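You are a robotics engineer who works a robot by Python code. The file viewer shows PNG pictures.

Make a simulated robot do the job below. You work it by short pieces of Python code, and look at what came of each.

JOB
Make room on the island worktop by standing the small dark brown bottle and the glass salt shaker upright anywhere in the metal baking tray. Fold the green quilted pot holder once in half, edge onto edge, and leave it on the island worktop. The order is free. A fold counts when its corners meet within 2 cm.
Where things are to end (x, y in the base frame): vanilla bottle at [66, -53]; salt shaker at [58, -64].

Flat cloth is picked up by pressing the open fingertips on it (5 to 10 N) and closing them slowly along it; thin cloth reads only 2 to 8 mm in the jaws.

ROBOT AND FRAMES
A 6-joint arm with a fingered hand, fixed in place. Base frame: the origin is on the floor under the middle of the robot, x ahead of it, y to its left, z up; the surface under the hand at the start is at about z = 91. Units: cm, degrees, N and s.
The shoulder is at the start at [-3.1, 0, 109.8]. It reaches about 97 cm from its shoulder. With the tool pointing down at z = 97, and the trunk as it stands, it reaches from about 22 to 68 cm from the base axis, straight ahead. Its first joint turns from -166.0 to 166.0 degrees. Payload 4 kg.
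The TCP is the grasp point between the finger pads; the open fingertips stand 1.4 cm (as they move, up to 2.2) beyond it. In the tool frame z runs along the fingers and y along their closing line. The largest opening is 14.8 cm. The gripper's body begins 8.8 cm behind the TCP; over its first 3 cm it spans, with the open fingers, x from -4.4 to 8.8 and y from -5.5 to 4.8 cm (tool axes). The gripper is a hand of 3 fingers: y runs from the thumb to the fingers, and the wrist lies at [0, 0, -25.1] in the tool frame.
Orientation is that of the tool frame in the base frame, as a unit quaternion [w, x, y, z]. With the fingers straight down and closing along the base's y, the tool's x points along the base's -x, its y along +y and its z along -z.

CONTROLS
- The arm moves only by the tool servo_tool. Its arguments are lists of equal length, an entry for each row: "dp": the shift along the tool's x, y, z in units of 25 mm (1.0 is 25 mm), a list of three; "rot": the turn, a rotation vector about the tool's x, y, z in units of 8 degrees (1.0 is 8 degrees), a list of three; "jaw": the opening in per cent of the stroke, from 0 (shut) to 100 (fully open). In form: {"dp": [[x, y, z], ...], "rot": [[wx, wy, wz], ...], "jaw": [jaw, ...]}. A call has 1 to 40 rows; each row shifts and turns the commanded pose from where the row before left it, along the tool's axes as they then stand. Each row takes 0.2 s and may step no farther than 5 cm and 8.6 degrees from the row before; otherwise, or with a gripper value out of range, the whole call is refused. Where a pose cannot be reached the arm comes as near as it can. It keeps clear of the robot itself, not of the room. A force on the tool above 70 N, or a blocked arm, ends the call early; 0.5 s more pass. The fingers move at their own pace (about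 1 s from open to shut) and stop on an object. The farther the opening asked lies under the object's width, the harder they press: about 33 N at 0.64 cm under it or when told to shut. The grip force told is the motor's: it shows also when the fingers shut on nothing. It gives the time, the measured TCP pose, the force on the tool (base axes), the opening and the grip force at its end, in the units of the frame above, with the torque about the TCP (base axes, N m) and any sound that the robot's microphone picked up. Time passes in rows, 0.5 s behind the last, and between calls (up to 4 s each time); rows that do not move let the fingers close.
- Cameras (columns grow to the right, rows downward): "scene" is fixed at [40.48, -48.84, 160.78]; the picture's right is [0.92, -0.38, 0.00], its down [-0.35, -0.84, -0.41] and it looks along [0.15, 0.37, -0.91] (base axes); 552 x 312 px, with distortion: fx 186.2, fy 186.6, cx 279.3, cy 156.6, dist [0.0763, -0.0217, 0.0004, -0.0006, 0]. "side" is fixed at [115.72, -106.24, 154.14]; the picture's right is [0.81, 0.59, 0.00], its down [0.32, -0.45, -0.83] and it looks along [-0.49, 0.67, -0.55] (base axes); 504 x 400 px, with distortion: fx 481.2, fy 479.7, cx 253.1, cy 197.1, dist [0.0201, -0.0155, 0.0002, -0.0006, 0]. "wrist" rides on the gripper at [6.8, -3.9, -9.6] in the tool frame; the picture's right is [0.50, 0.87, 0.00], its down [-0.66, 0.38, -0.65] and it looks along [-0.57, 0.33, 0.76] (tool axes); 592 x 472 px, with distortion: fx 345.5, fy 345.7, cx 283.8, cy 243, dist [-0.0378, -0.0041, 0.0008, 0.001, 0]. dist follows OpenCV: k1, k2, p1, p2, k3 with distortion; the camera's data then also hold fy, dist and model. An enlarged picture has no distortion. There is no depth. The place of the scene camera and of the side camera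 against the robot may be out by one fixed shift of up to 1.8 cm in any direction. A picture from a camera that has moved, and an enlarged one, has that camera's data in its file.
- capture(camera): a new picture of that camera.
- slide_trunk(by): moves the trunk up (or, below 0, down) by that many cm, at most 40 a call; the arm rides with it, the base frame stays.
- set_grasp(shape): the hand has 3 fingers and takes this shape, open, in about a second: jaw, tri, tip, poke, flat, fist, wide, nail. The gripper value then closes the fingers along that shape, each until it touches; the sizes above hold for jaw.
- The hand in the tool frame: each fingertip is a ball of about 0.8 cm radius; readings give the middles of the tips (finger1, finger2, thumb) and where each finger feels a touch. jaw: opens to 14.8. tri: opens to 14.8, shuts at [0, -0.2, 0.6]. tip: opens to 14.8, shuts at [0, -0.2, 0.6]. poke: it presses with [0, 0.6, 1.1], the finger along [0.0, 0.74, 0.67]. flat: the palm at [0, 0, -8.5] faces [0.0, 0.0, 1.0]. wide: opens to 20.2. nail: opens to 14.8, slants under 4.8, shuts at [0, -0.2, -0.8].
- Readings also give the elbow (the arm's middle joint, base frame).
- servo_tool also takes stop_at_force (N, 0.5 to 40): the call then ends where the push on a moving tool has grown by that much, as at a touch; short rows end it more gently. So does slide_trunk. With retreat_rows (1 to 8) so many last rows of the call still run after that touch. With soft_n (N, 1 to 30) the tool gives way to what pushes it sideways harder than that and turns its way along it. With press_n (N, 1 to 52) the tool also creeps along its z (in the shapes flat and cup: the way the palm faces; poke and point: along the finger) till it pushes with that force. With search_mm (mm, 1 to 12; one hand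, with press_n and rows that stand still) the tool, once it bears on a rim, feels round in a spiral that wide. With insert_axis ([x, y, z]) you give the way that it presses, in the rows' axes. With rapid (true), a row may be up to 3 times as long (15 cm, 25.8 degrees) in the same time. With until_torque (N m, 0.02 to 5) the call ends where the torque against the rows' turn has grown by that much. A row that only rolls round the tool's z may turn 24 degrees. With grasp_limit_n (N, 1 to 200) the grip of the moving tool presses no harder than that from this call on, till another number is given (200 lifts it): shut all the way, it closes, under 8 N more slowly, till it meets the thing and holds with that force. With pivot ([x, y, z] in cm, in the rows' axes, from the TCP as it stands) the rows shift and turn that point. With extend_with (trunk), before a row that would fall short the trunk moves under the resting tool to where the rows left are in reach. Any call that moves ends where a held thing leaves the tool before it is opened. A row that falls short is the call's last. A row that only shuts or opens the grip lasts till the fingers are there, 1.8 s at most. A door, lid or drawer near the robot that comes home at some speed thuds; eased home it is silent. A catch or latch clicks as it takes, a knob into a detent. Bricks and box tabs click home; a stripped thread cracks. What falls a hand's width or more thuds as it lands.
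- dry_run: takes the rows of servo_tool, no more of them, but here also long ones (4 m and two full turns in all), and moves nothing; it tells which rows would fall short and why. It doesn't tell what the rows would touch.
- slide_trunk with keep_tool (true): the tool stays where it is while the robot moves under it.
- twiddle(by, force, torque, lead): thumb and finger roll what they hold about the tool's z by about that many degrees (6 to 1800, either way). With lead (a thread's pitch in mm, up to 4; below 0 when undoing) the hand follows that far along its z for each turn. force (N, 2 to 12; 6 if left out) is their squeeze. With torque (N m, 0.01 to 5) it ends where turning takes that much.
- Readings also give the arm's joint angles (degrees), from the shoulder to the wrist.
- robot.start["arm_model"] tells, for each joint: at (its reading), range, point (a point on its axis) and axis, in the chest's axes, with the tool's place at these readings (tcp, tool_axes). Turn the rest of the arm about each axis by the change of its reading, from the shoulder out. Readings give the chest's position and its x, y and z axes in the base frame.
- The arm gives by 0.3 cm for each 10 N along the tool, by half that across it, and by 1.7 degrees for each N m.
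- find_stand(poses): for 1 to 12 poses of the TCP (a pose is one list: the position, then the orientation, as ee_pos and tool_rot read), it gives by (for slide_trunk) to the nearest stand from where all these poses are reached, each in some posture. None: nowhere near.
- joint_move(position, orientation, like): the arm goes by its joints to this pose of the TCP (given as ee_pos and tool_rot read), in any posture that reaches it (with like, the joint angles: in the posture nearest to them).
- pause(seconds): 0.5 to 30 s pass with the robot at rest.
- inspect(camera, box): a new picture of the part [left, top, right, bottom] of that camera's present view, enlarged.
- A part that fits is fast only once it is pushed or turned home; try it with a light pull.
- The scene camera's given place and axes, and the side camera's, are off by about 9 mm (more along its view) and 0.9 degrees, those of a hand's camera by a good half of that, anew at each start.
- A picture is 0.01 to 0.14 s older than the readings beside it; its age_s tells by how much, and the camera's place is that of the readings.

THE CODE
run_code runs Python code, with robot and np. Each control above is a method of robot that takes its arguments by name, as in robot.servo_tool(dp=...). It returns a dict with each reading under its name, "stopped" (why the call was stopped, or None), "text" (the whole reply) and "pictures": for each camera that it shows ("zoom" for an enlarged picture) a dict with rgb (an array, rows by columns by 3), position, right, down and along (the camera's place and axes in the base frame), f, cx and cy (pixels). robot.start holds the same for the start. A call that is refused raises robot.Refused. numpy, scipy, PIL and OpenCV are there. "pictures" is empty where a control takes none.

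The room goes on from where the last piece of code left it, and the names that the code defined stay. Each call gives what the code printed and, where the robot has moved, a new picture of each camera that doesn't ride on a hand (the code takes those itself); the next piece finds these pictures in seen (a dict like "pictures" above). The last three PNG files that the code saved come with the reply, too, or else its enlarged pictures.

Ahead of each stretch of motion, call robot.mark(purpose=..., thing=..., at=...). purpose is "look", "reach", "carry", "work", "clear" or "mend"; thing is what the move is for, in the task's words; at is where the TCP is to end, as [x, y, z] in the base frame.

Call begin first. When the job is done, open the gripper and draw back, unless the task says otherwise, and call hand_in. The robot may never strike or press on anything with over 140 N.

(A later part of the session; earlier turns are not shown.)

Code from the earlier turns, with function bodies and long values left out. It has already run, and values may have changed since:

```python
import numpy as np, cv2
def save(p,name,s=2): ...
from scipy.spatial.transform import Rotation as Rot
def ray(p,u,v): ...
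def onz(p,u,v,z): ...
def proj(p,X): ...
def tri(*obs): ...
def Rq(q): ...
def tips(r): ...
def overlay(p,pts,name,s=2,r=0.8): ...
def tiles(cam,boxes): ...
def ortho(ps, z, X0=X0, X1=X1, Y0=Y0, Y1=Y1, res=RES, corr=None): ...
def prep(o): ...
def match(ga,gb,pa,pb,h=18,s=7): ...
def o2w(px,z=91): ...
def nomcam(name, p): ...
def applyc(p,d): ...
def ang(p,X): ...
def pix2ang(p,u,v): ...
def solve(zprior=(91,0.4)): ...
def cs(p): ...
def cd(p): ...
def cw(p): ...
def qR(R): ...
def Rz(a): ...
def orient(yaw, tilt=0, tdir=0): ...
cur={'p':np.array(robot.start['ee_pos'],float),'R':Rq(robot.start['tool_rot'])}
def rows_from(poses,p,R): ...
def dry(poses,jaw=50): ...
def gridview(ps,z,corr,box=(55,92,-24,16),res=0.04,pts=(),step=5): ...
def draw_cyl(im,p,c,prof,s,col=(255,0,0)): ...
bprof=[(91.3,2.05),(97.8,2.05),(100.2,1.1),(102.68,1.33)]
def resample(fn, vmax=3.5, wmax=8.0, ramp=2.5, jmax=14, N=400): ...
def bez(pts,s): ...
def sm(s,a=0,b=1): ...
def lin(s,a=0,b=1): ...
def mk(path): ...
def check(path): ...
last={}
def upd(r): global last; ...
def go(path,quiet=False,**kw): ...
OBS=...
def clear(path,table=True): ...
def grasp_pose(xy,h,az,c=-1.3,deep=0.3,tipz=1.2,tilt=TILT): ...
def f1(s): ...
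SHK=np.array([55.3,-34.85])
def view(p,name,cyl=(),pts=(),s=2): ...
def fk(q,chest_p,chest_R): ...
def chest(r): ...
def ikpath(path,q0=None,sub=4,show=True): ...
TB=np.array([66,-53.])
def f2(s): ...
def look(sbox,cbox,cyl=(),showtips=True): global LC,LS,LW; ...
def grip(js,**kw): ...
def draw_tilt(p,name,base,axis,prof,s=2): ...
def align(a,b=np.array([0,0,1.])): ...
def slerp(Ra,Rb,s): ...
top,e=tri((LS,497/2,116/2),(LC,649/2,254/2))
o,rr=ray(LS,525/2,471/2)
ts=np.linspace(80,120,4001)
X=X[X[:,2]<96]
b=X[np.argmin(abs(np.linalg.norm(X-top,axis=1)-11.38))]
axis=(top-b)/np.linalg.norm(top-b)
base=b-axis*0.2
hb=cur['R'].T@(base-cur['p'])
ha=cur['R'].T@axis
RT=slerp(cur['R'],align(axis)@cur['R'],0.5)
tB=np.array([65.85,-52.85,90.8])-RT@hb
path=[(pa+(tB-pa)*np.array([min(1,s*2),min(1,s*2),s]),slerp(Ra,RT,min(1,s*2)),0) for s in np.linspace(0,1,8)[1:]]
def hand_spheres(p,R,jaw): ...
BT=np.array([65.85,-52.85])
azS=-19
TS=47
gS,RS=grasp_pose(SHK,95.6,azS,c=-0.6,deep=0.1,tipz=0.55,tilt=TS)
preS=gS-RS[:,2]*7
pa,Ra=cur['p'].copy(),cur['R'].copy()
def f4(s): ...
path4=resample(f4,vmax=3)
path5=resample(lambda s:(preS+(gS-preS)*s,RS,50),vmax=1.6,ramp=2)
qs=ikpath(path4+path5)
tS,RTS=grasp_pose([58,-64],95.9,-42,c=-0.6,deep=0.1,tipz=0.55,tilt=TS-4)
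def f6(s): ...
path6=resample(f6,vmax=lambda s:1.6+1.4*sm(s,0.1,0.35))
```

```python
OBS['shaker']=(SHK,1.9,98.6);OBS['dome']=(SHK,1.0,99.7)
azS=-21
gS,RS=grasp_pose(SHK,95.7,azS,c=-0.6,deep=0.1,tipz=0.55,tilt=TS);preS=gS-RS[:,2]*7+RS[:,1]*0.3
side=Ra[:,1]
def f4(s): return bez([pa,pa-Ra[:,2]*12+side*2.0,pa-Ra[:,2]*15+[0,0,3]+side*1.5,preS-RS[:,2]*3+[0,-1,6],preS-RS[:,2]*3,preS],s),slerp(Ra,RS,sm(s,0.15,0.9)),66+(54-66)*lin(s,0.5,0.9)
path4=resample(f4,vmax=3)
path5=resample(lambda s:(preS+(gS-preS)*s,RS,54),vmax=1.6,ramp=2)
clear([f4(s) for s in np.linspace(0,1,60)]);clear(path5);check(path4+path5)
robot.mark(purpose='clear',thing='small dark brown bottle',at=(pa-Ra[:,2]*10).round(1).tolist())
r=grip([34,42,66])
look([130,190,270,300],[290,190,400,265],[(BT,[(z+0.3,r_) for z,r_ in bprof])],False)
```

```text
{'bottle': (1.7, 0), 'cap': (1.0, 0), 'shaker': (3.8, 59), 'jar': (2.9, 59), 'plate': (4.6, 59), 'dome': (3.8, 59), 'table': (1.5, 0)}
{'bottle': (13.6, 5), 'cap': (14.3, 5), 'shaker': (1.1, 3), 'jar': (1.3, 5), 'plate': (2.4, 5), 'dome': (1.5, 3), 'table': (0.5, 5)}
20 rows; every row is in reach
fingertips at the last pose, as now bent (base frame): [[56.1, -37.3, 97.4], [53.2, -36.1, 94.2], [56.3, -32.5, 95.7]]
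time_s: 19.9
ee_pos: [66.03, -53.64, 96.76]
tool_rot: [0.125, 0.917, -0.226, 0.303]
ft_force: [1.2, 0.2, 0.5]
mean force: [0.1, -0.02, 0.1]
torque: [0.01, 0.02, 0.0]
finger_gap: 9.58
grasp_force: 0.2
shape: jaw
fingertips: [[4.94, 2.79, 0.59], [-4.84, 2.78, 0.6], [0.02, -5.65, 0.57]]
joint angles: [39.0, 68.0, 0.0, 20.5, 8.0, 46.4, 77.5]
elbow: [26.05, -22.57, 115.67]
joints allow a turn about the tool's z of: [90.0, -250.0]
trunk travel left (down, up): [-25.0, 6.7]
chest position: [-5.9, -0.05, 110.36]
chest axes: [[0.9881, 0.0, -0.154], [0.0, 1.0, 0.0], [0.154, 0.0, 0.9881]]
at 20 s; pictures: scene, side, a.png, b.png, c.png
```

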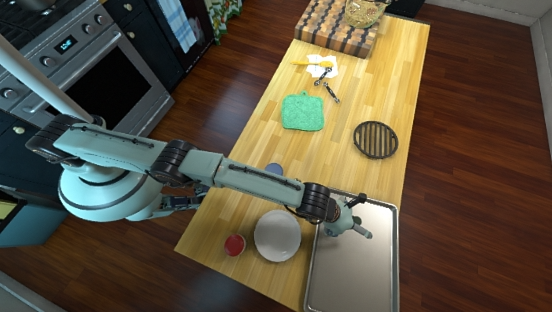

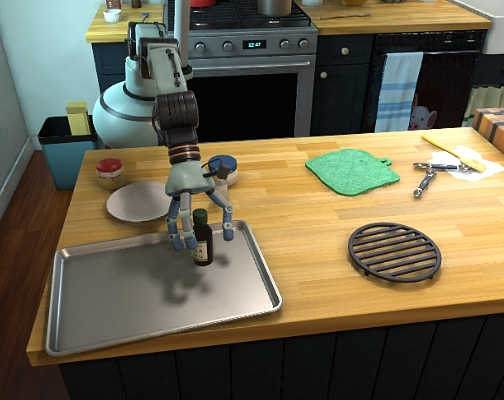

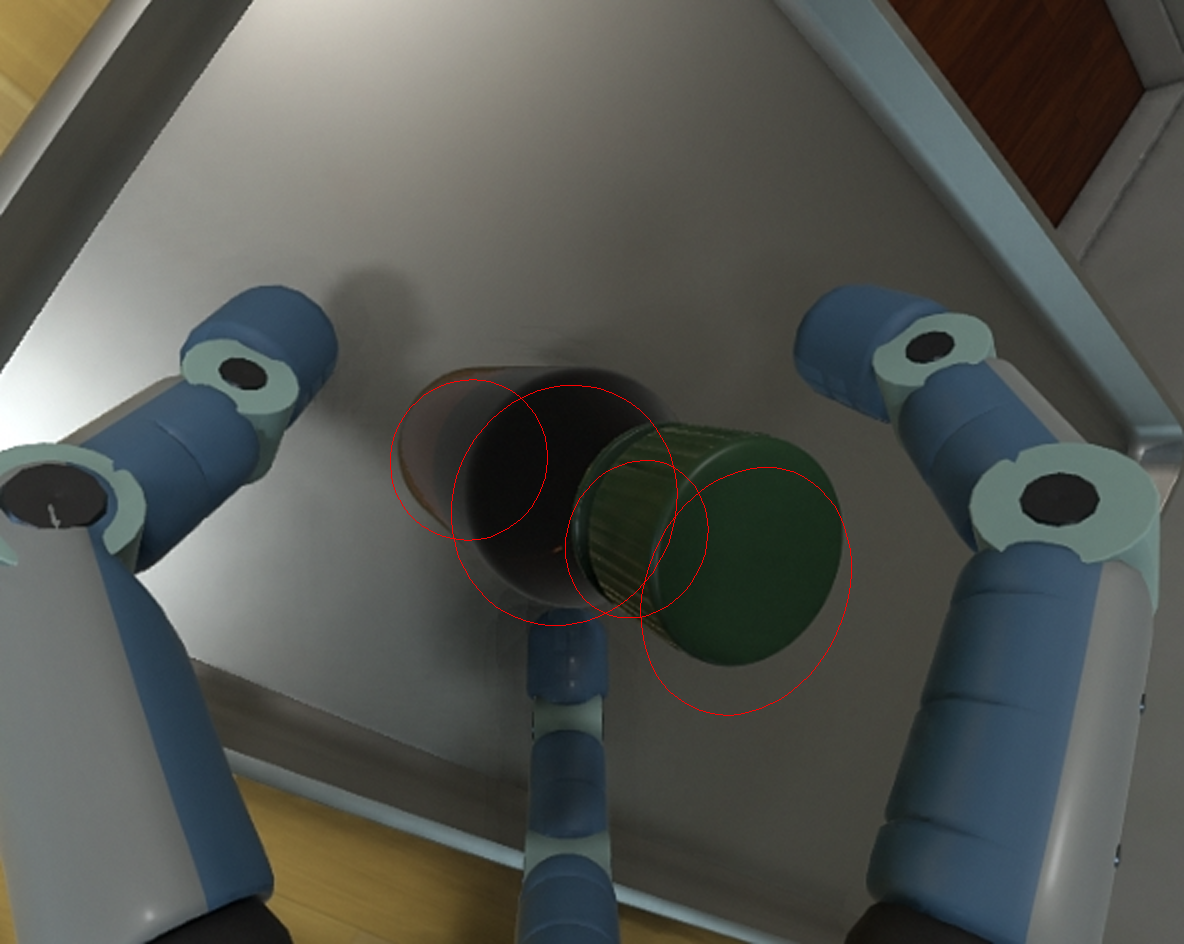

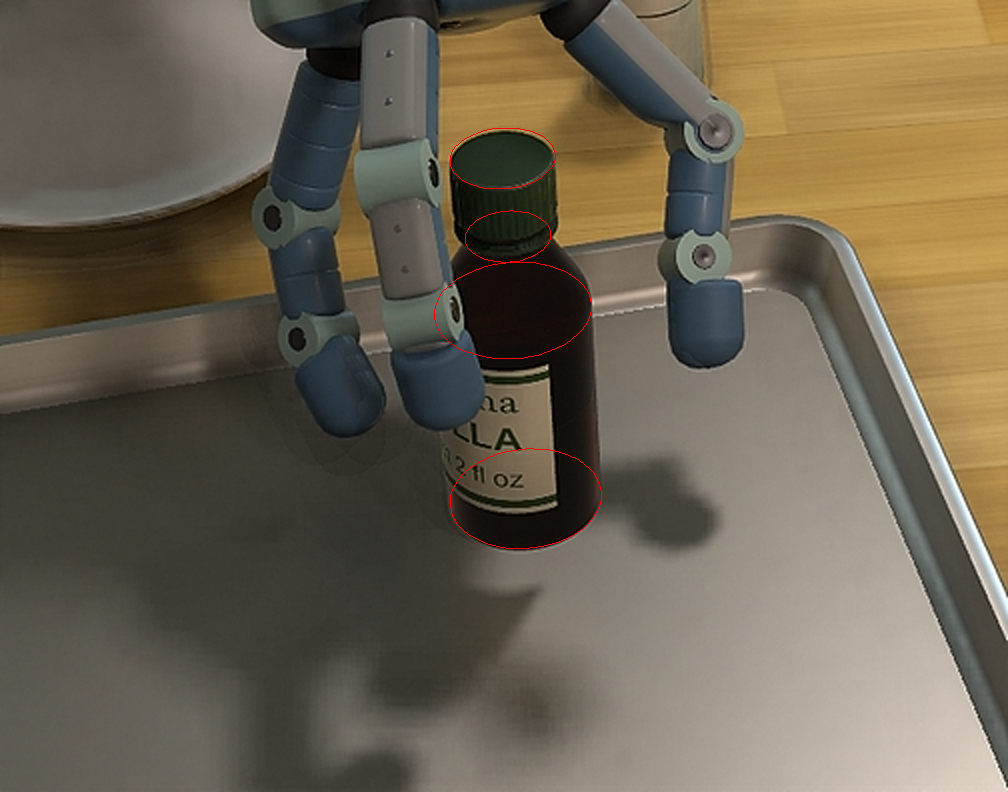

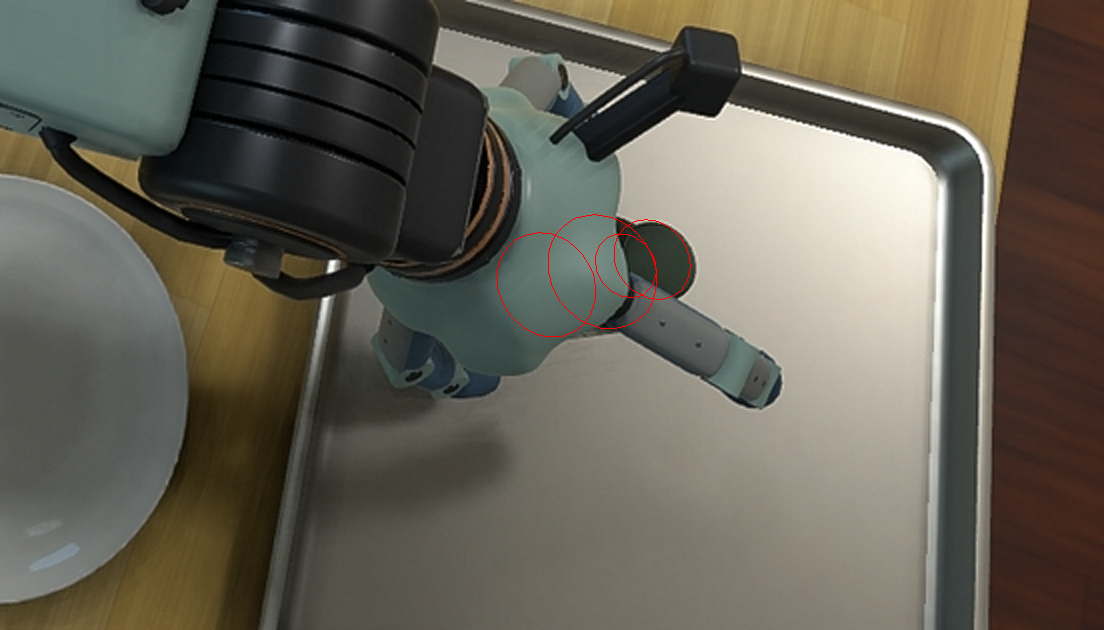

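```python
robot.mark(purpose='reach',thing='glass salt shaker',at=gS.round(1).tolist())
r=go(path4)
sprof=[(91.2,1.95),(97.3,1.75),(98.6,1.65),(99.7,0.6)]
look([150,120,280,225],[240,150,345,215],[(SHK,sprof)])
```

```text
time_s: 23.1
ee_pos: [49.92, -33.61, 100.81]
tool_rot: [0.075, 0.901, -0.17, 0.392]
ft_force: [0.0, 1.4, -0.1]
torque: [-0.02, 0.01, 0.01]
finger_gap: 7.98
grasp_force: 0.0
shape: jaw
fingertips: [[4.16, 2.41, 0.66], [-4.14, 2.42, 0.64], [-0.02, -4.78, 0.64]]
joint angles: [38.2, 18.8, 0.0, 114.0, 111.9, 17.0, -30.3]
elbow: [14.39, -9.93, 141.54]
joints allow a turn about the tool's z of: [200.0, -140.0]
trunk travel left (down, up): [-25.0, 6.7]
chest position: [-5.89, -0.05, 110.36]
chest axes: [[0.9881, 0.0, -0.1541], [0.0, 1.0, 0.0], [0.1541, 0.0, 0.9881]]
err [ 0.    0.14 -0.04] 0.43 stopped None
at 23 s; pictures: scene, side, a.png, b.png, c.png
```

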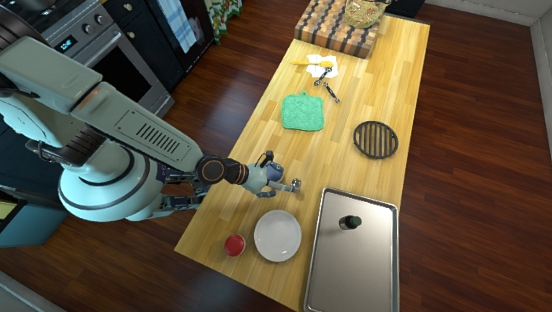

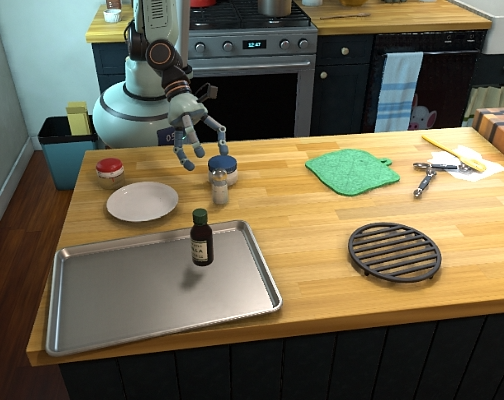

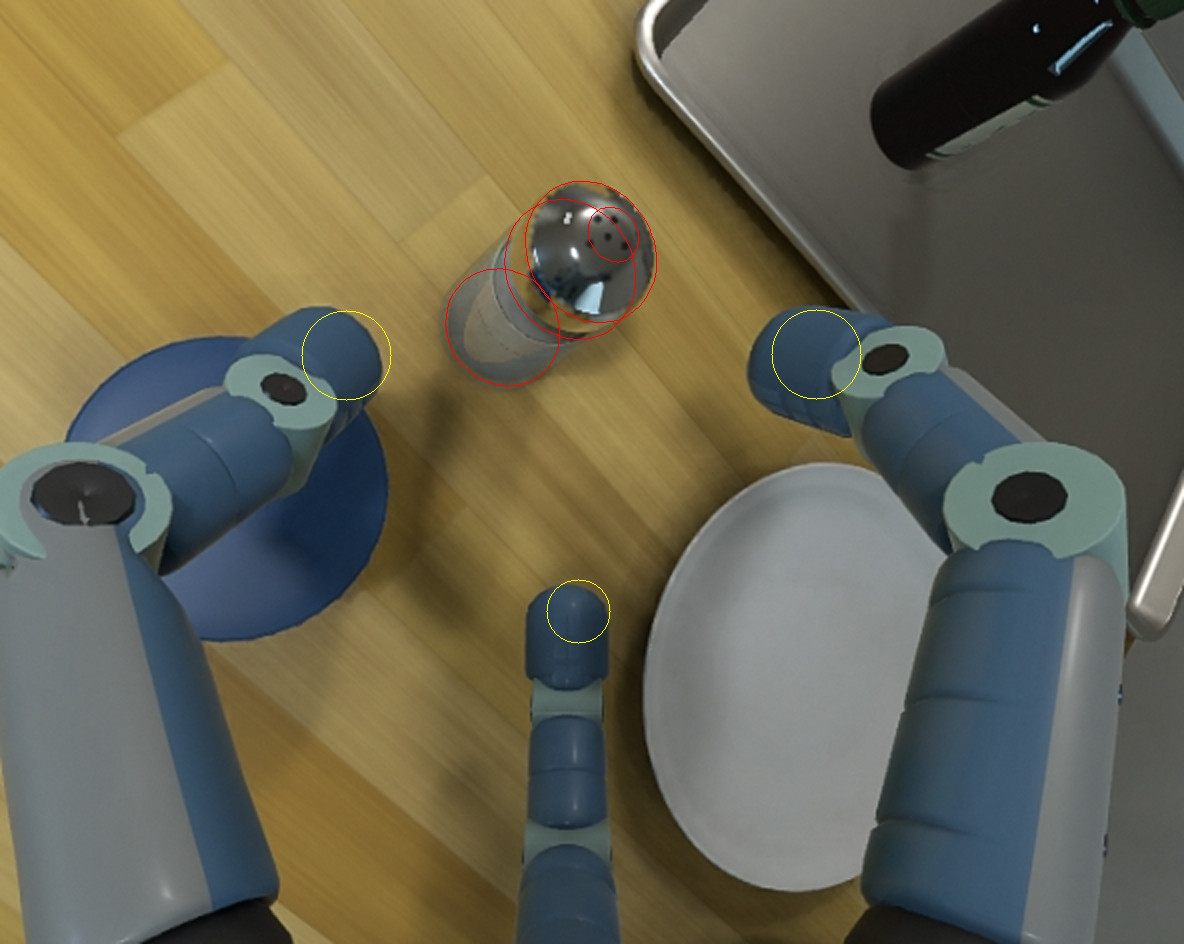

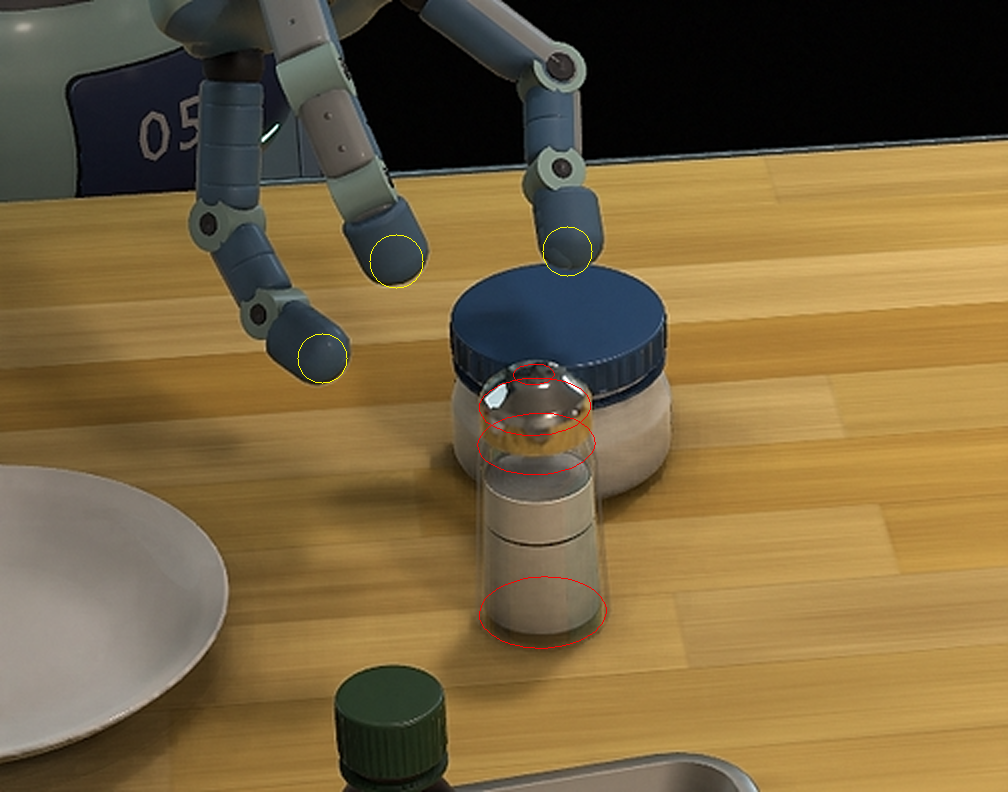

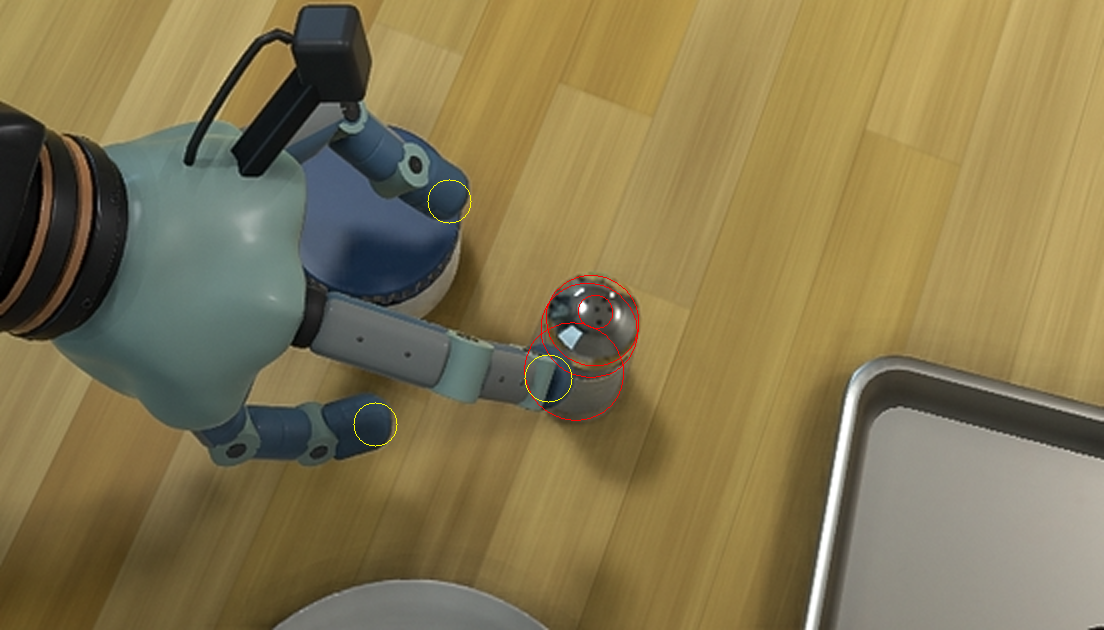

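```python
pa=cur['p'].copy()
path5=resample(lambda s:(pa+(gS-pa)*s,RS,54),vmax=1.6,ramp=2)
r=go(path5,quiet=True)
print(tips(r),r.get('touch'))
if r['stopped'] is None and not r.get('touch'):
    r=grip([44,0],grasp_limit_n=6)
print(tips(r))
look([165,130,275,218],[250,155,340,210],[(SHK,sprof)],False)
```

```text
err [-0.03 -0.07 -0.03] 0.24 stopped None
[[ 57.02 -38.8   98.65]
 [ 51.7  -36.8   92.6 ]
 [ 56.9  -31.07  95.58]] None
time_s: 26.9
ee_pos: [54.73, -35.36, 96.08]
tool_rot: [0.074, 0.902, -0.166, 0.391]
ft_force: [0.1, 0.1, 1.0]
mean force: [-0.03, -0.03, 0.08]
torque: [0.02, 0.08, 0.03]
finger_gap: 4.15
grasp_force: 6.2
shape: jaw
fingertips: [[2.16, 1.26, 0.43], [-2.26, 1.39, 0.56], [-0.01, -2.99, 0.61]]
touch: [[1.85, 0.82, 0.29], [-2.32, 0.89, 1.45], [0.0, -2.36, 0.59]]
joint angles: [36.0, 29.1, 0.0, 104.9, 118.6, 16.3, -36.1]
elbow: [18.92, -12.55, 137.83]
joints allow a turn about the tool's z of: [210.0, -140.0]
trunk travel left (down, up): [-25.0, 6.7]
chest position: [-5.9, -0.05, 110.36]
chest axes: [[0.9881, 0.0, -0.154], [0.0, 1.0, 0.0], [0.154, 0.0, 0.9881]]
[[ 55.95 -37.17  97.37]
 [ 53.17 -36.26  94.05]
 [ 56.21 -32.73  95.64]]
at 27 s; pictures: scene, side, a.png, b.png, c.png
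```

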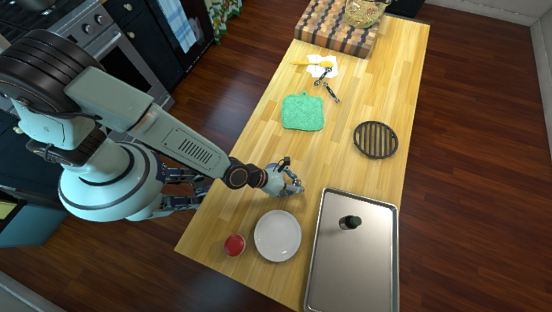

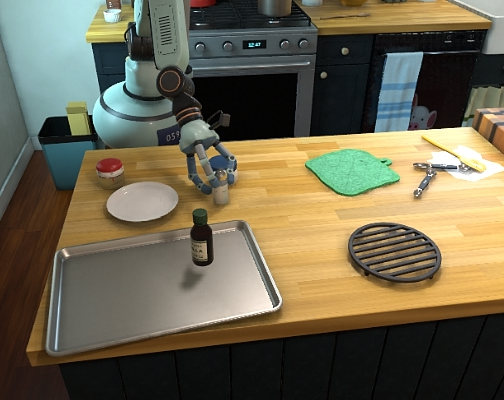

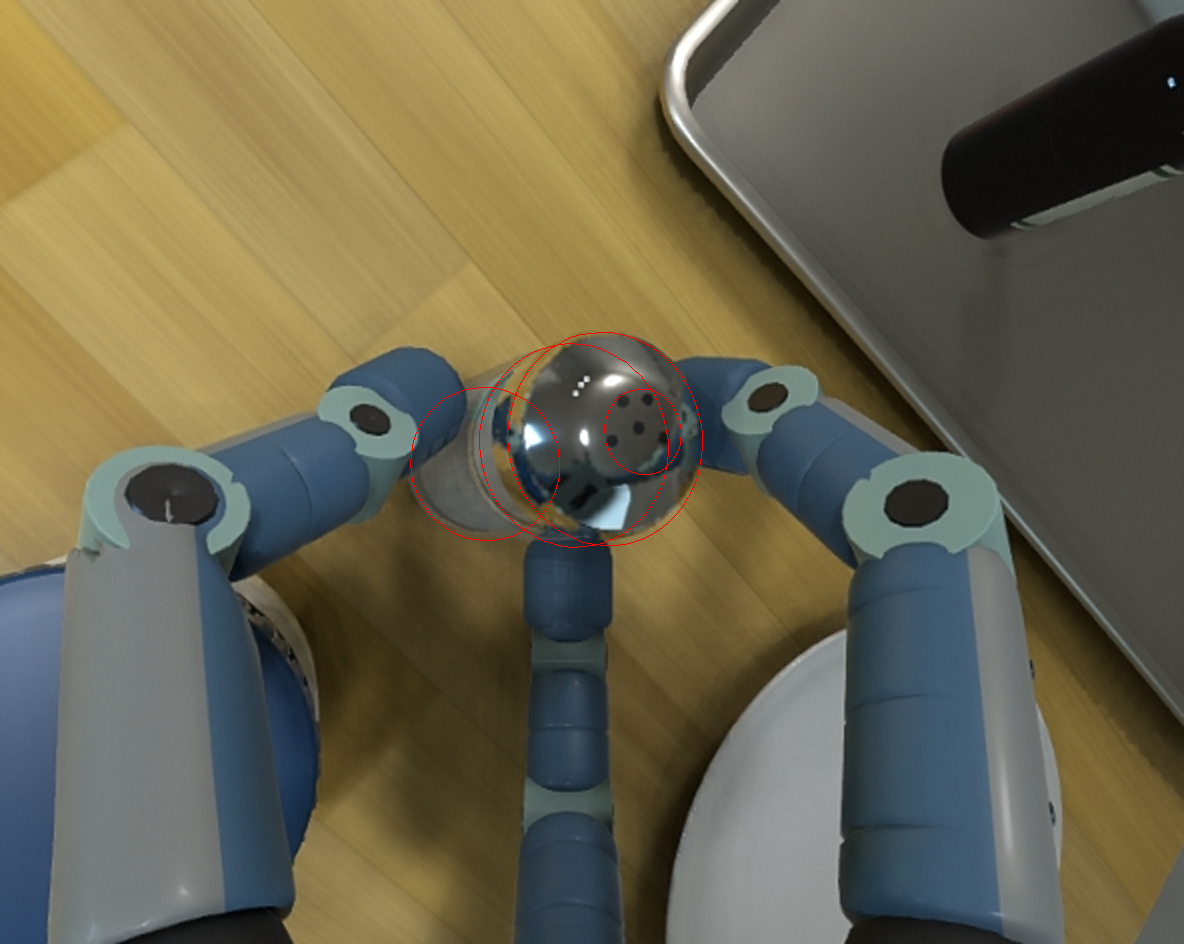

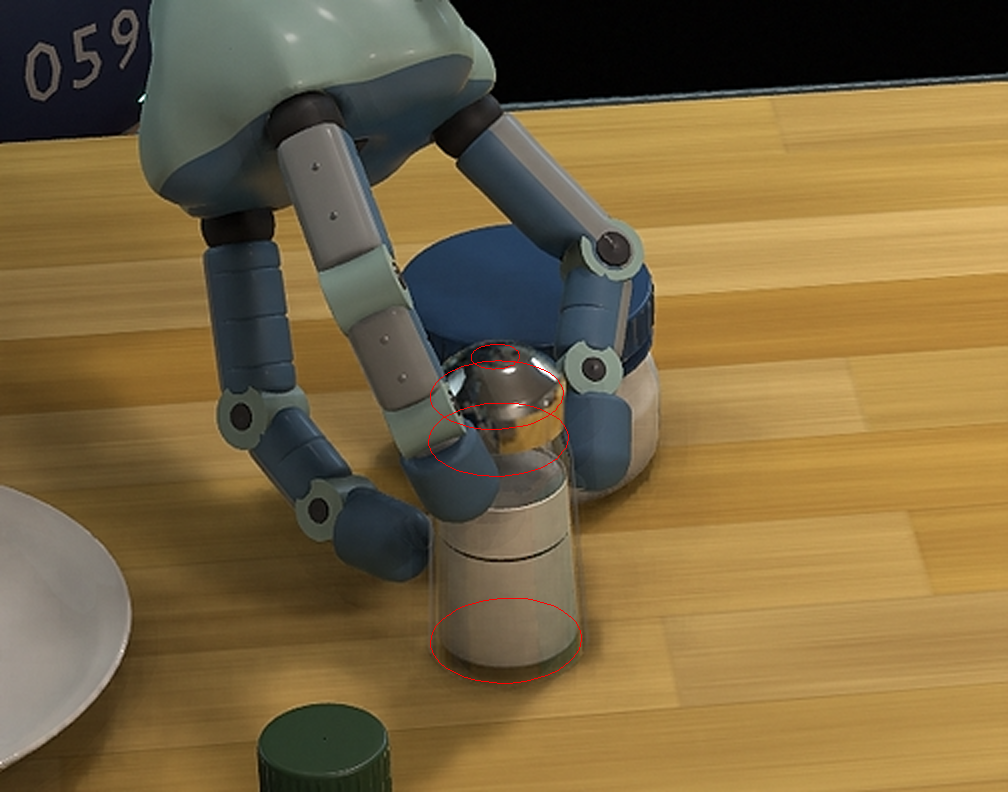

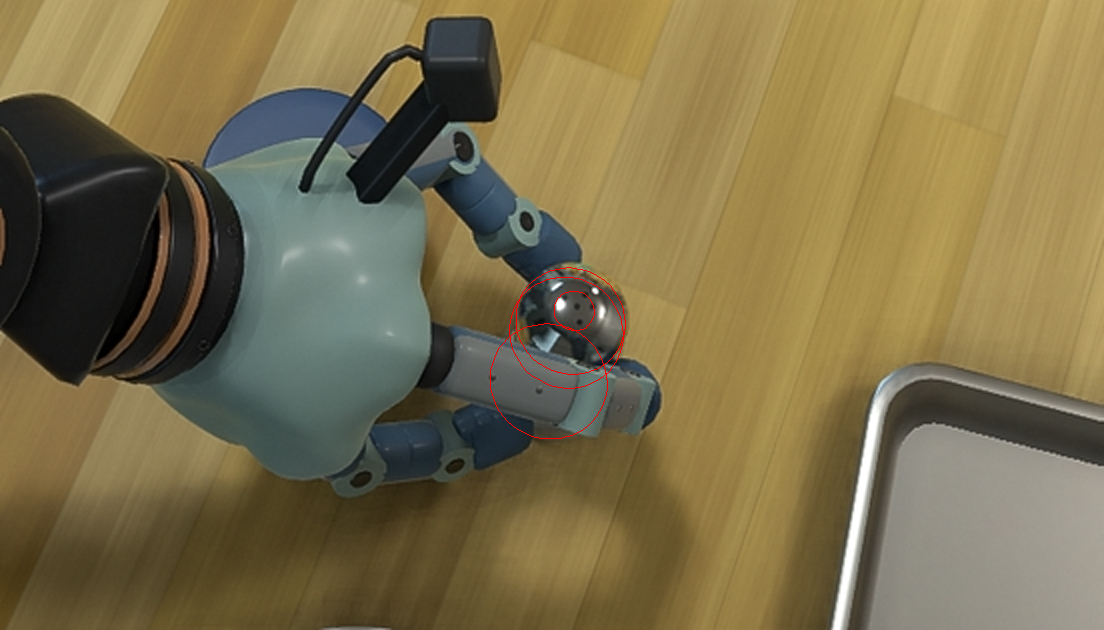

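```python
pg,Rg=cur['p'].copy(),cur['R'].copy()
hb=Rg.T@(np.array([55.35,-34.8,91.1])-pg);ha=Rg.T@np.array([0,0,1.])
dz=-19
azn=azS+dz
RT=Rot.from_rotvec(np.array([np.sin(np.radians(azn)),-np.cos(np.radians(azn)),0])*np.radians(-2)).as_matrix()@Rz(dz)@Rg
tS=np.array([58,-64,91.35])-RT@hb
def f6(s):
    return bez([pg,pg+[0,0,6],pg+[1,-3,8.5],tS+[-2.5,5,8],tS+[0,0,6],tS+[0,0,1.6]],s),slerp(Rg,RT,sm(s,0.2,0.9)),0
path6=resample(f6,vmax=lambda s:1.5+1.5*sm(s,0.1,0.35))
check(path6+[(tS,RT,0)]);clear([(p,R,25) for p,R,j in path6]);print([ (p+R@hb).round(1).tolist() for p,R,j in path6])
robot.mark(purpose='carry',thing='glass salt shaker',at=tS.round(1).tolist())
ft0=np.array(last['fingertips']);W0s=LW
r=go(path6[:3])
d=np.abs(np.array(r['fingertips'])-ft0).max();print('tip change',d)
if d<0.25 and r['stopped'] is None:
    r=go(path6[3:])
    look([70,190,210,300],[275,225,385,300],[(np.array([58,-64]),[(z+1.8,r_) for z,r_ in sprof])],False)
else:
    look([165,130,275,218],[250,155,340,210],[],False)
```

```text
17 rows; every row is in reach
fingertips at the last pose, as now bent (base frame): [[58.2, -66.6, 97.3], [55.7, -64.7, 94.2], [59.8, -62.4, 95.7]]
{'bottle': (6.1, 10), 'cap': (5.7, 10), 'shaker': (-1.0, 1), 'jar': (1.7, 0), 'plate': (3.6, 0), 'dome': (-0.9, 3), 'table': (2.3, 0)}
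[[55.4, -34.8, 91.5], [55.4, -34.9, 92.5], [55.4, -35.3, 93.9], [55.5, -36.2, 95.2], [55.6, -37.8, 96.4], [55.8, -40.2, 97.3], [55.9, -43.0, 97.9], [56.1, -45.9, 98.2], [56.2, -48.8, 98.3], [56.4, -51.8, 98.3], [56.6, -54.7, 98.0], [56.9, -57.5, 97.6], [57.2, -60.4, 96.9], [57.7, -62.9, 95.5], [58.0, -63.9, 93.8], [58.0, -64.0, 92.9]]
time_s: 28.0
ee_pos: [54.82, -35.88, 98.86]
tool_rot: [0.074, 0.902, -0.166, 0.391]
ft_force: [0.0, -0.5, -0.5]
torque: [0.02, -0.03, -0.05]
finger_gap: 3.89
grasp_force: 6.3
shape: jaw
fingertips: [[2.12, 1.33, 0.46], [-1.97, 1.02, 0.57], [0.06, -2.92, 0.53]]
touch: [[1.78, 0.84, 0.37], [-1.58, 0.57, 0.78], [0.12, -2.31, 0.68]]
joint angles: [36.7, 26.7, 0.0, 103.5, 105.0, 15.4, -22.4]
elbow: [17.56, -11.84, 138.64]
joints allow a turn about the tool's z of: [190.0, -150.0]
trunk travel left (down, up): [-25.0, 6.7]
chest position: [-5.89, -0.06, 110.36]
chest axes: [[0.9881, 0.0, -0.1541], [0.0, 1.0, 0.0001], [0.1541, -0.0001, 0.9881]]
err [ 0.   -0.01 -0.06] 0.0 stopped None
tip change 0.3699999999999999
at 28 s; pictures: scene, side, a.png, b.png, c.png
```

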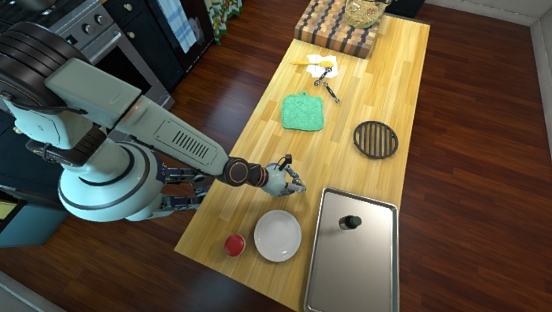

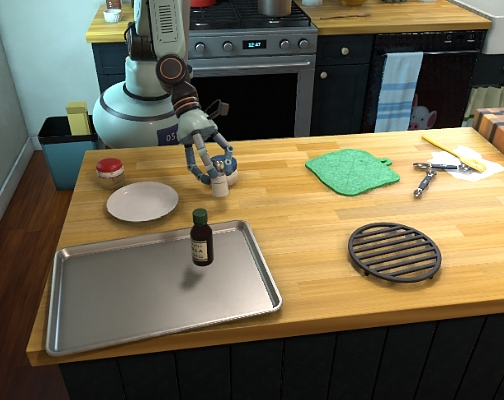

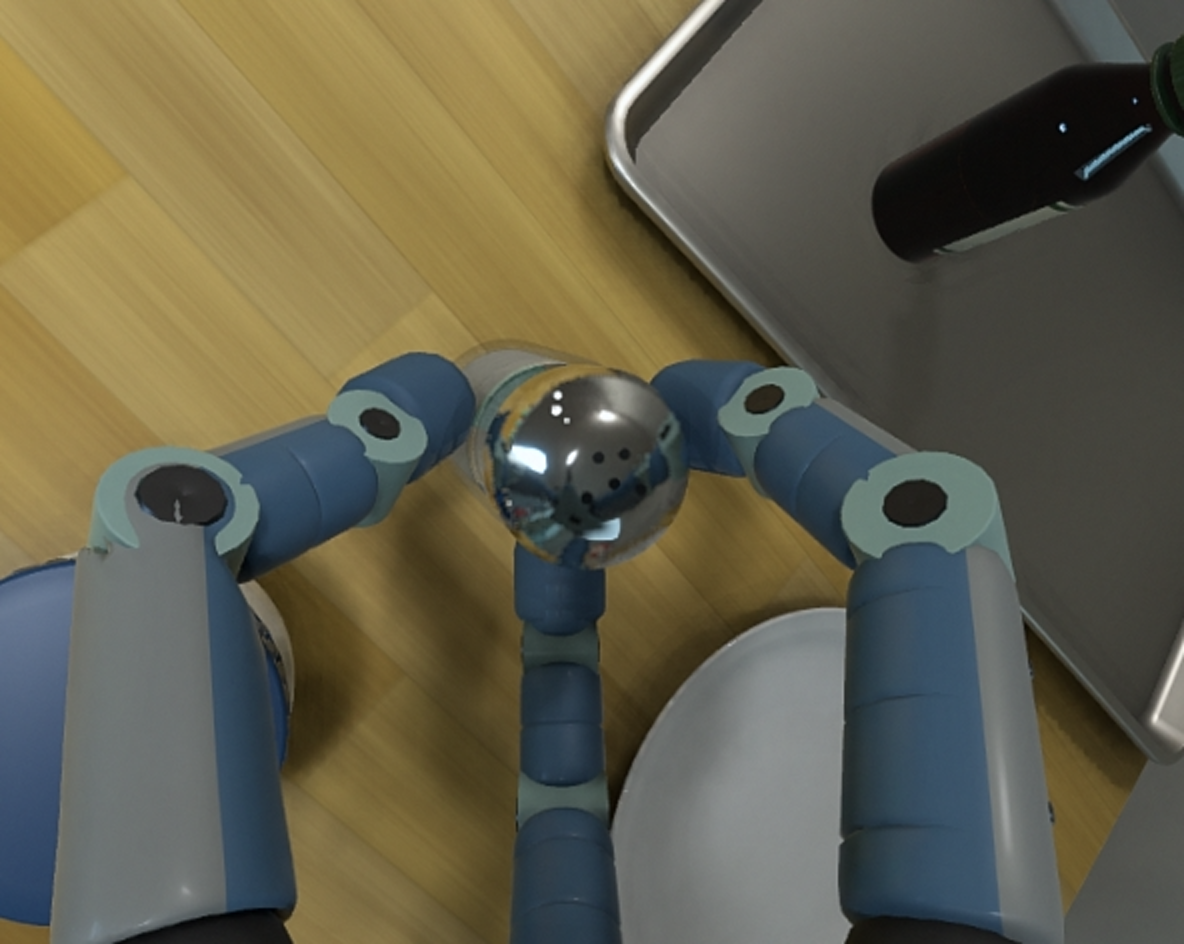

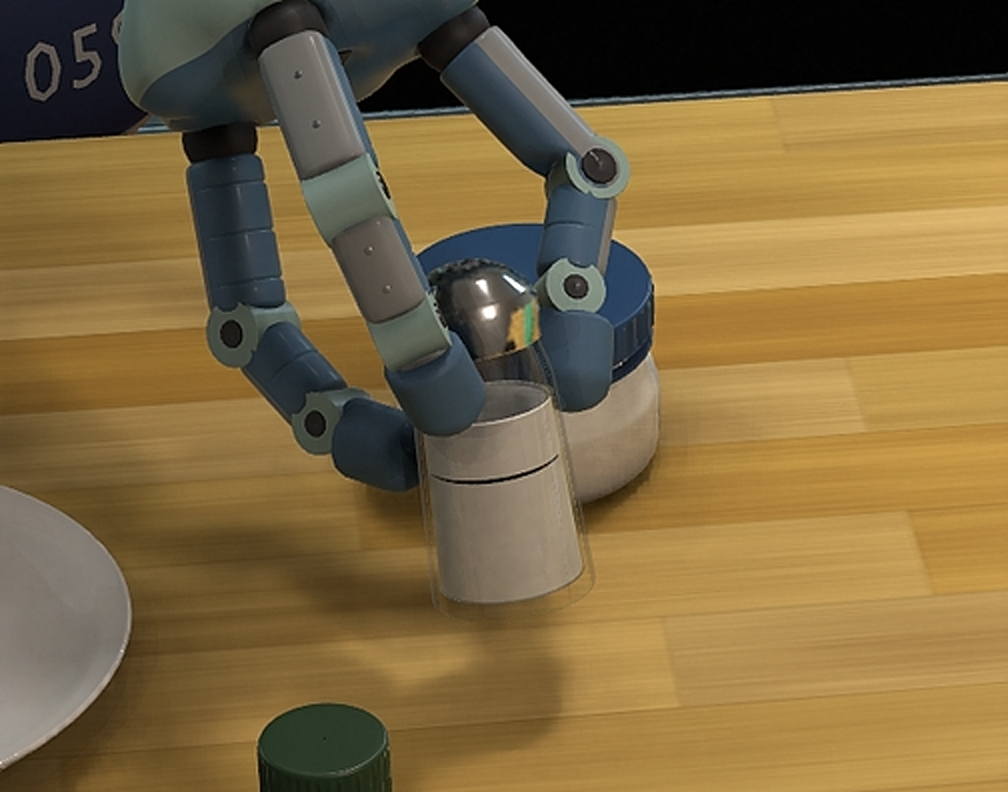

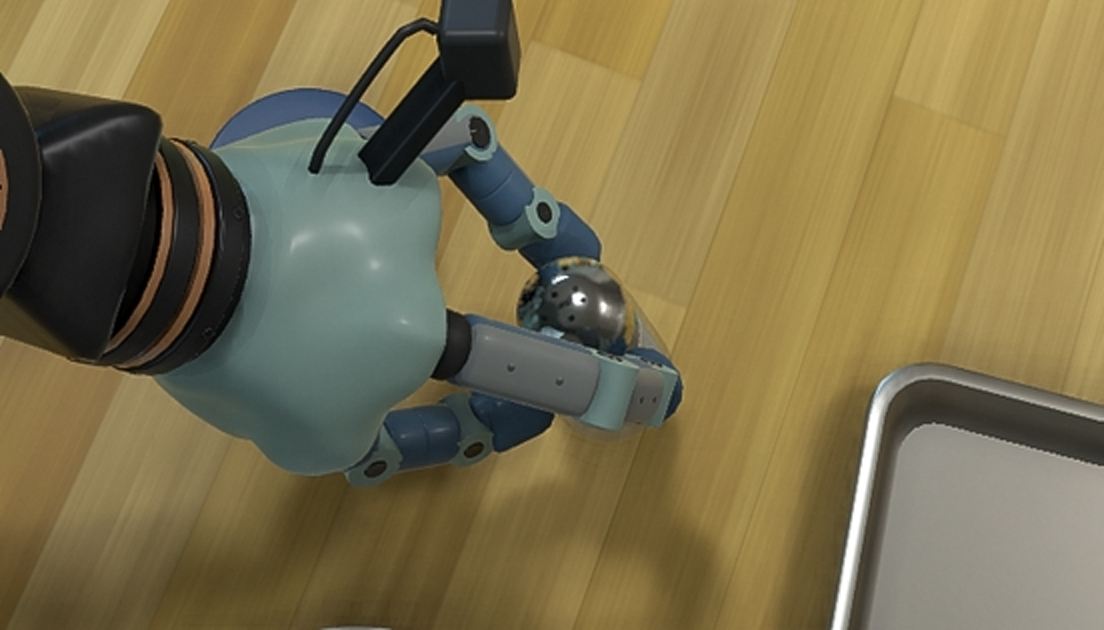

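```python
Wprev=LW
look([165,130,275,218],[250,155,340,210],[],False)
print('wrist diff',np.abs(Wprev['rgb'].astype(int)-LW['rgb'])[170:290,230:350].mean())
top,e=tri((LW,614/2,483/2),(LC,567/2,303/2));print(top,e)
top2,e=tri((LS,474/2,268/2),(LC,567/2,303/2));print(top2,e)
b,e=tri((LS,513/2,585/2),(LW,521/2,416/2));print(b,e,np.linalg.norm(b-top))
axis=(top-b)/np.linalg.norm(top-b);base=top-axis*8.6;print(axis,np.degrees(np.arccos(axis[2])),np.degrees(np.arccos(-axis@cur['R'][:,2])))
draw_tilt(LS,'a.png',base,axis,sprof);draw_tilt(LW,'b.png',base,axis,sprof);draw_tilt(LC,'c.png',base,axis,sprof)
```

```text
wrist diff 9.075393518518519
[ 54.64 -35.13 102.18] [0.05, 0.05]
[ 54.78 -35.03 102.05] [0.1, 0.1]
[ 56.64 -36.19  94.13] [0.11, 0.11] 8.362182729407447
[-0.24  0.13  0.96] 15.705172065184742 31.358367467950192
at 28 s; pictures: a.png, b.png, c.png
```

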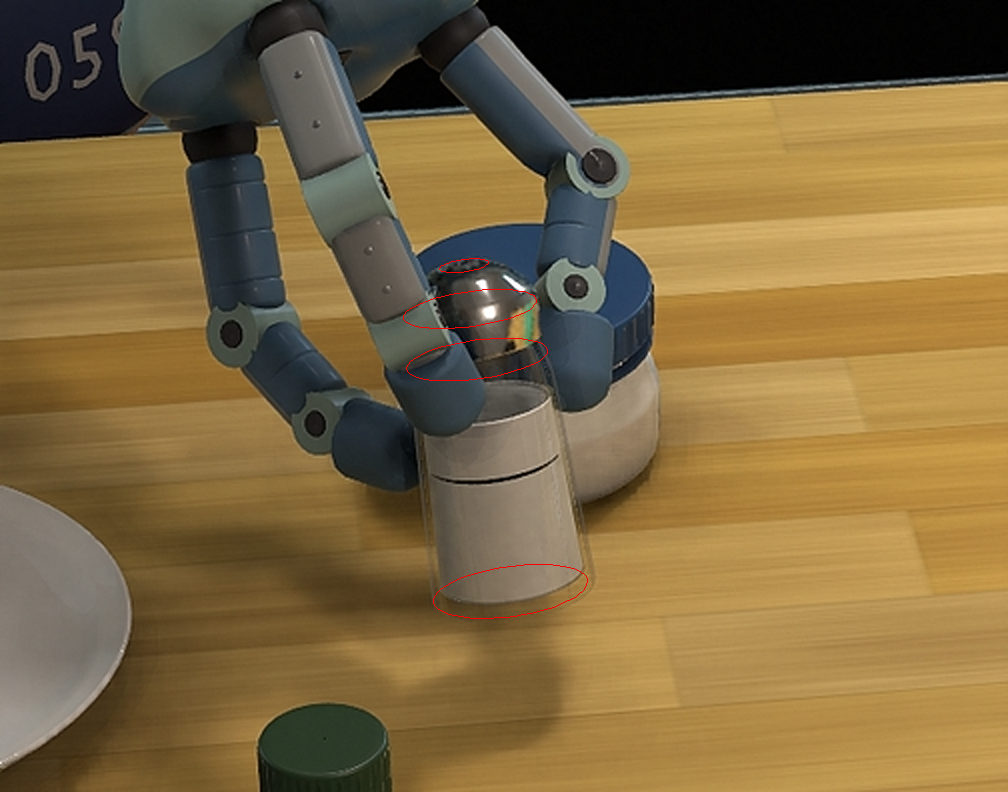

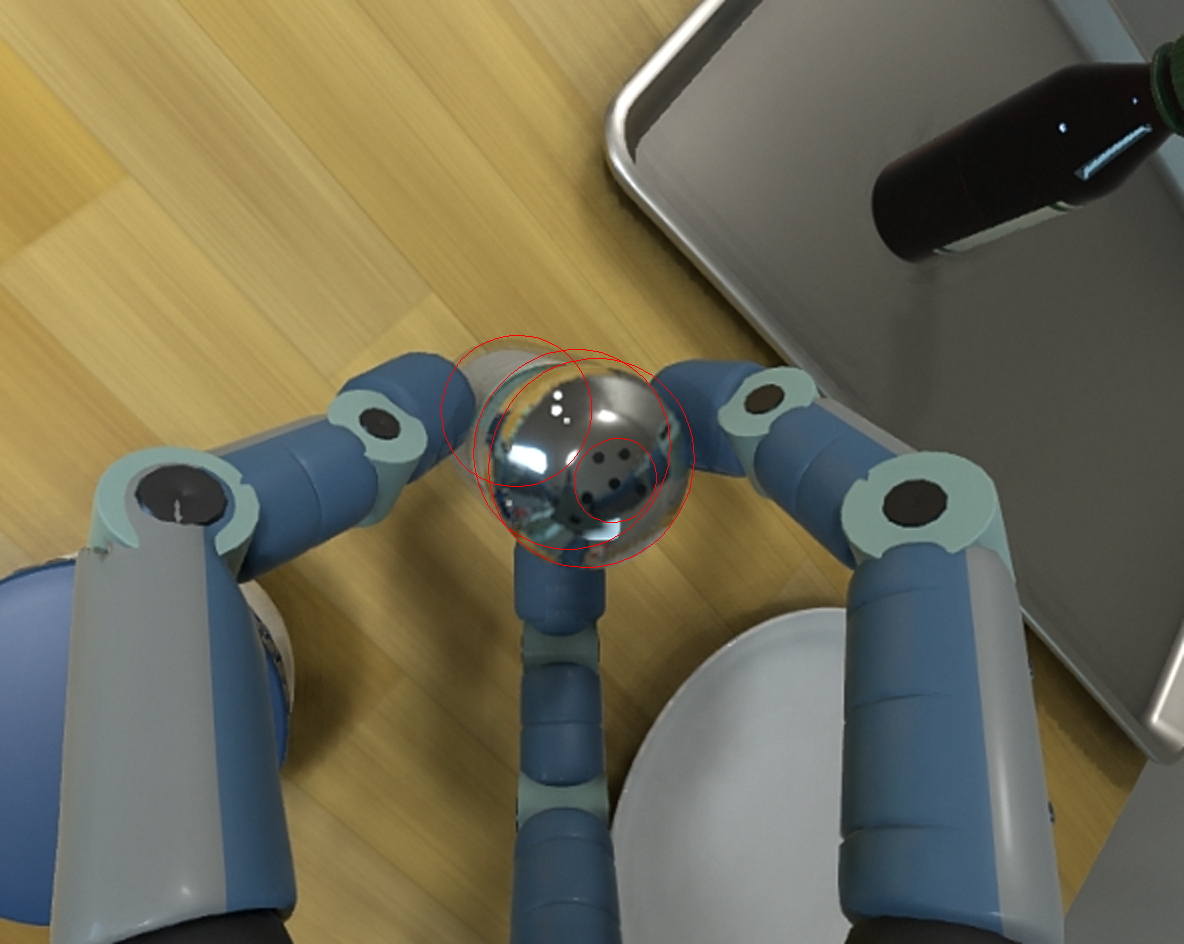

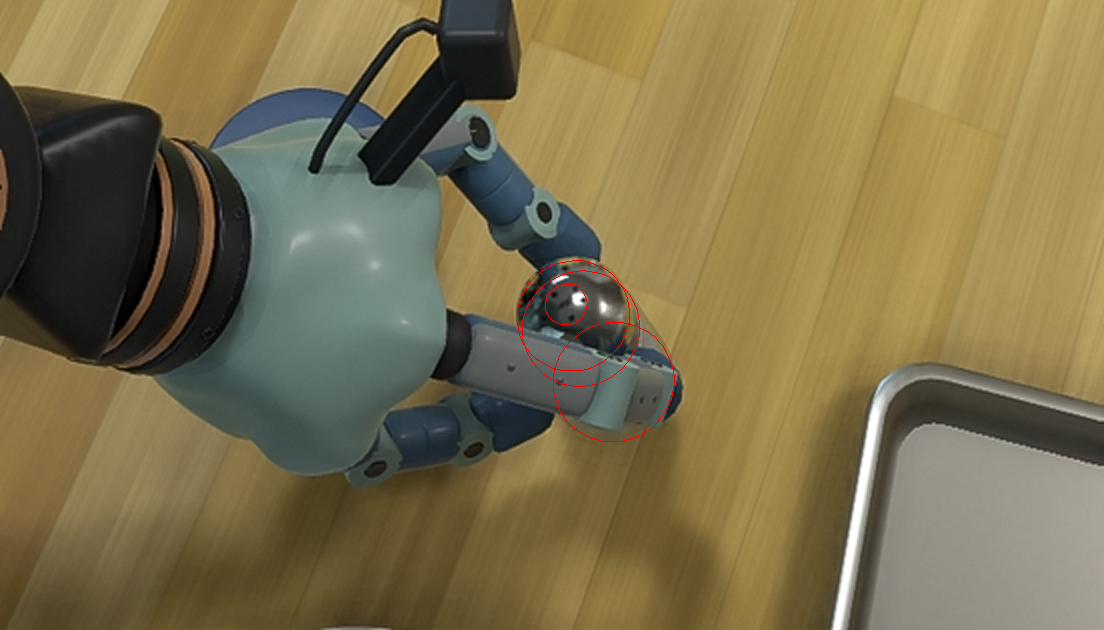

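```python
pg,Rg=cur['p'].copy(),cur['R'].copy()
hb=Rg.T@(base-pg);ha=Rg.T@axis;print(hb,ha)
def place_pose(lean,xy,hb,ha,azt=-45,floor=91.35):
    Rl=align(Rg@ha)@Rg
    az0=np.degrees(np.arctan2(Rl[1,2],Rl[0,2]));Rl=Rz(azt-az0)@Rl
    a=np.array([np.cos(np.radians(azt)),np.sin(np.radians(azt)),0]);ax=np.array([a[1],-a[0],0])
    Rr=Rot.from_rotvec(ax*np.radians(lean)).as_matrix()
    rim=np.array([xy[0],xy[1],floor])-a*1.9
    b=rim+Rr@(a*1.9);R=Rr@Rl
    return b-R@hb,R
for lean in (5,6,7,8,9,10):
    tS,RT=place_pose(lean,(57.8,-63.75),hb,ha)
    def f6(s):
        return bez([pg,pg+[0,-2,5],tS+[-4,8,9],tS+[-1.5,1.5,6],tS+[-0.3,0.3,1.5]],s),slerp(Rg,RT,sm(s,0.0,0.8)),0
    path6=resample(f6,vmax=2.6)
    print(lean,tS,np.degrees(np.arccos(-RT[2,2])),ikpath(path6+[(tS,RT,0)],show=False,sub=1)[-2:]);check(path6+[(tS-[0,0,0.3],RT,0)])
```

```text
[-2.34 -0.37  4.76] [ 0.52 -0.03 -0.85]
5 [ 56.76 -63.43  96.72] 36.358367467950146 [array([48.2 , 68.23,  0.  , 18.8 ,  9.05, 50.76, 89.1 ]), array([48.04, 72.61,  0.  , 12.21,  8.65, 52.88, 89.73])]
15 rows; would fall short: row 15 (row 15: the arm is stretched; short by 1.9 cm and 0.0 degrees; the last pose is in reach with the trunk moved by 5.0 cm; with extend_with the robot looks for a place from which the rows are in reach)
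fingertips at the last pose, as now bent (base frame): [[57.4, -65.7, 97.1], [55.3, -63.1, 94.7], [59.3, -61.7, 95.9]]
6 [ 56.7  -63.36  96.73] 37.35836746795018 [array([48.2 , 64.57,  0.  , 26.75,  9.79, 45.53, 88.09]), array([48.04, 67.59,  0.  , 22.99,  9.52, 46.24, 88.48])]
15 rows; every row is in reach
fingertips at the last pose, as now bent (base frame): [[57.3, -65.6, 97.1], [55.3, -63.0, 94.7], [59.2, -61.6, 96.0]]
7 [ 56.63 -63.29  96.75] 38.35836746795016 [array([48.19, 62.36,  0.  , 31.7 , 10.42, 41.84, 87.31]), array([48.03, 64.87,  0.  , 29.01, 10.22, 41.99, 87.58])]
15 rows; every row is in reach
fingertips at the last pose, as now bent (base frame): [[57.2, -65.5, 97.2], [55.2, -63.0, 94.7], [59.2, -61.6, 96.0]]
8 [ 56.56 -63.23  96.76] 39.35836746795017 [array([48.18, 60.66,  0.  , 35.6 , 11.07, 38.68, 86.55]), array([48.02, 62.96,  0.  , 33.36, 10.91, 38.59, 86.78])]
15 rows; every row is in reach
fingertips at the last pose, as now bent (base frame): [[57.1, -65.5, 97.2], [55.2, -62.9, 94.7], [59.1, -61.5, 96.0]]
9 [ 56.5  -63.16  96.77] 40.35836746795016 [array([48.17, 59.25,  0.  , 38.92, 11.76, 35.82, 85.78]), array([48.02, 61.43,  0.  , 36.94, 11.63, 35.59, 85.97])]
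15 rows; every row is in reach
fingertips at the last pose, as now bent (base frame): [[57.0, -65.4, 97.3], [55.1, -62.9, 94.7], [59.0, -61.4, 96.0]]
10 [ 56.43 -63.09  96.78] 41.35836746795015 [array([48.17, 58.03,  0.  , 41.85, 12.52, 33.15, 84.96]), array([48.01, 60.14,  0.  , 40.04, 12.41, 32.82, 85.12])]
15 rows; every row is in reach
fingertips at the last pose, as now bent (base frame): [[57.0, -65.3, 97.3], [55.1, -62.8, 94.6], [59.0, -61.3, 96.0]]
at 28 s; pictures: scene, side
```

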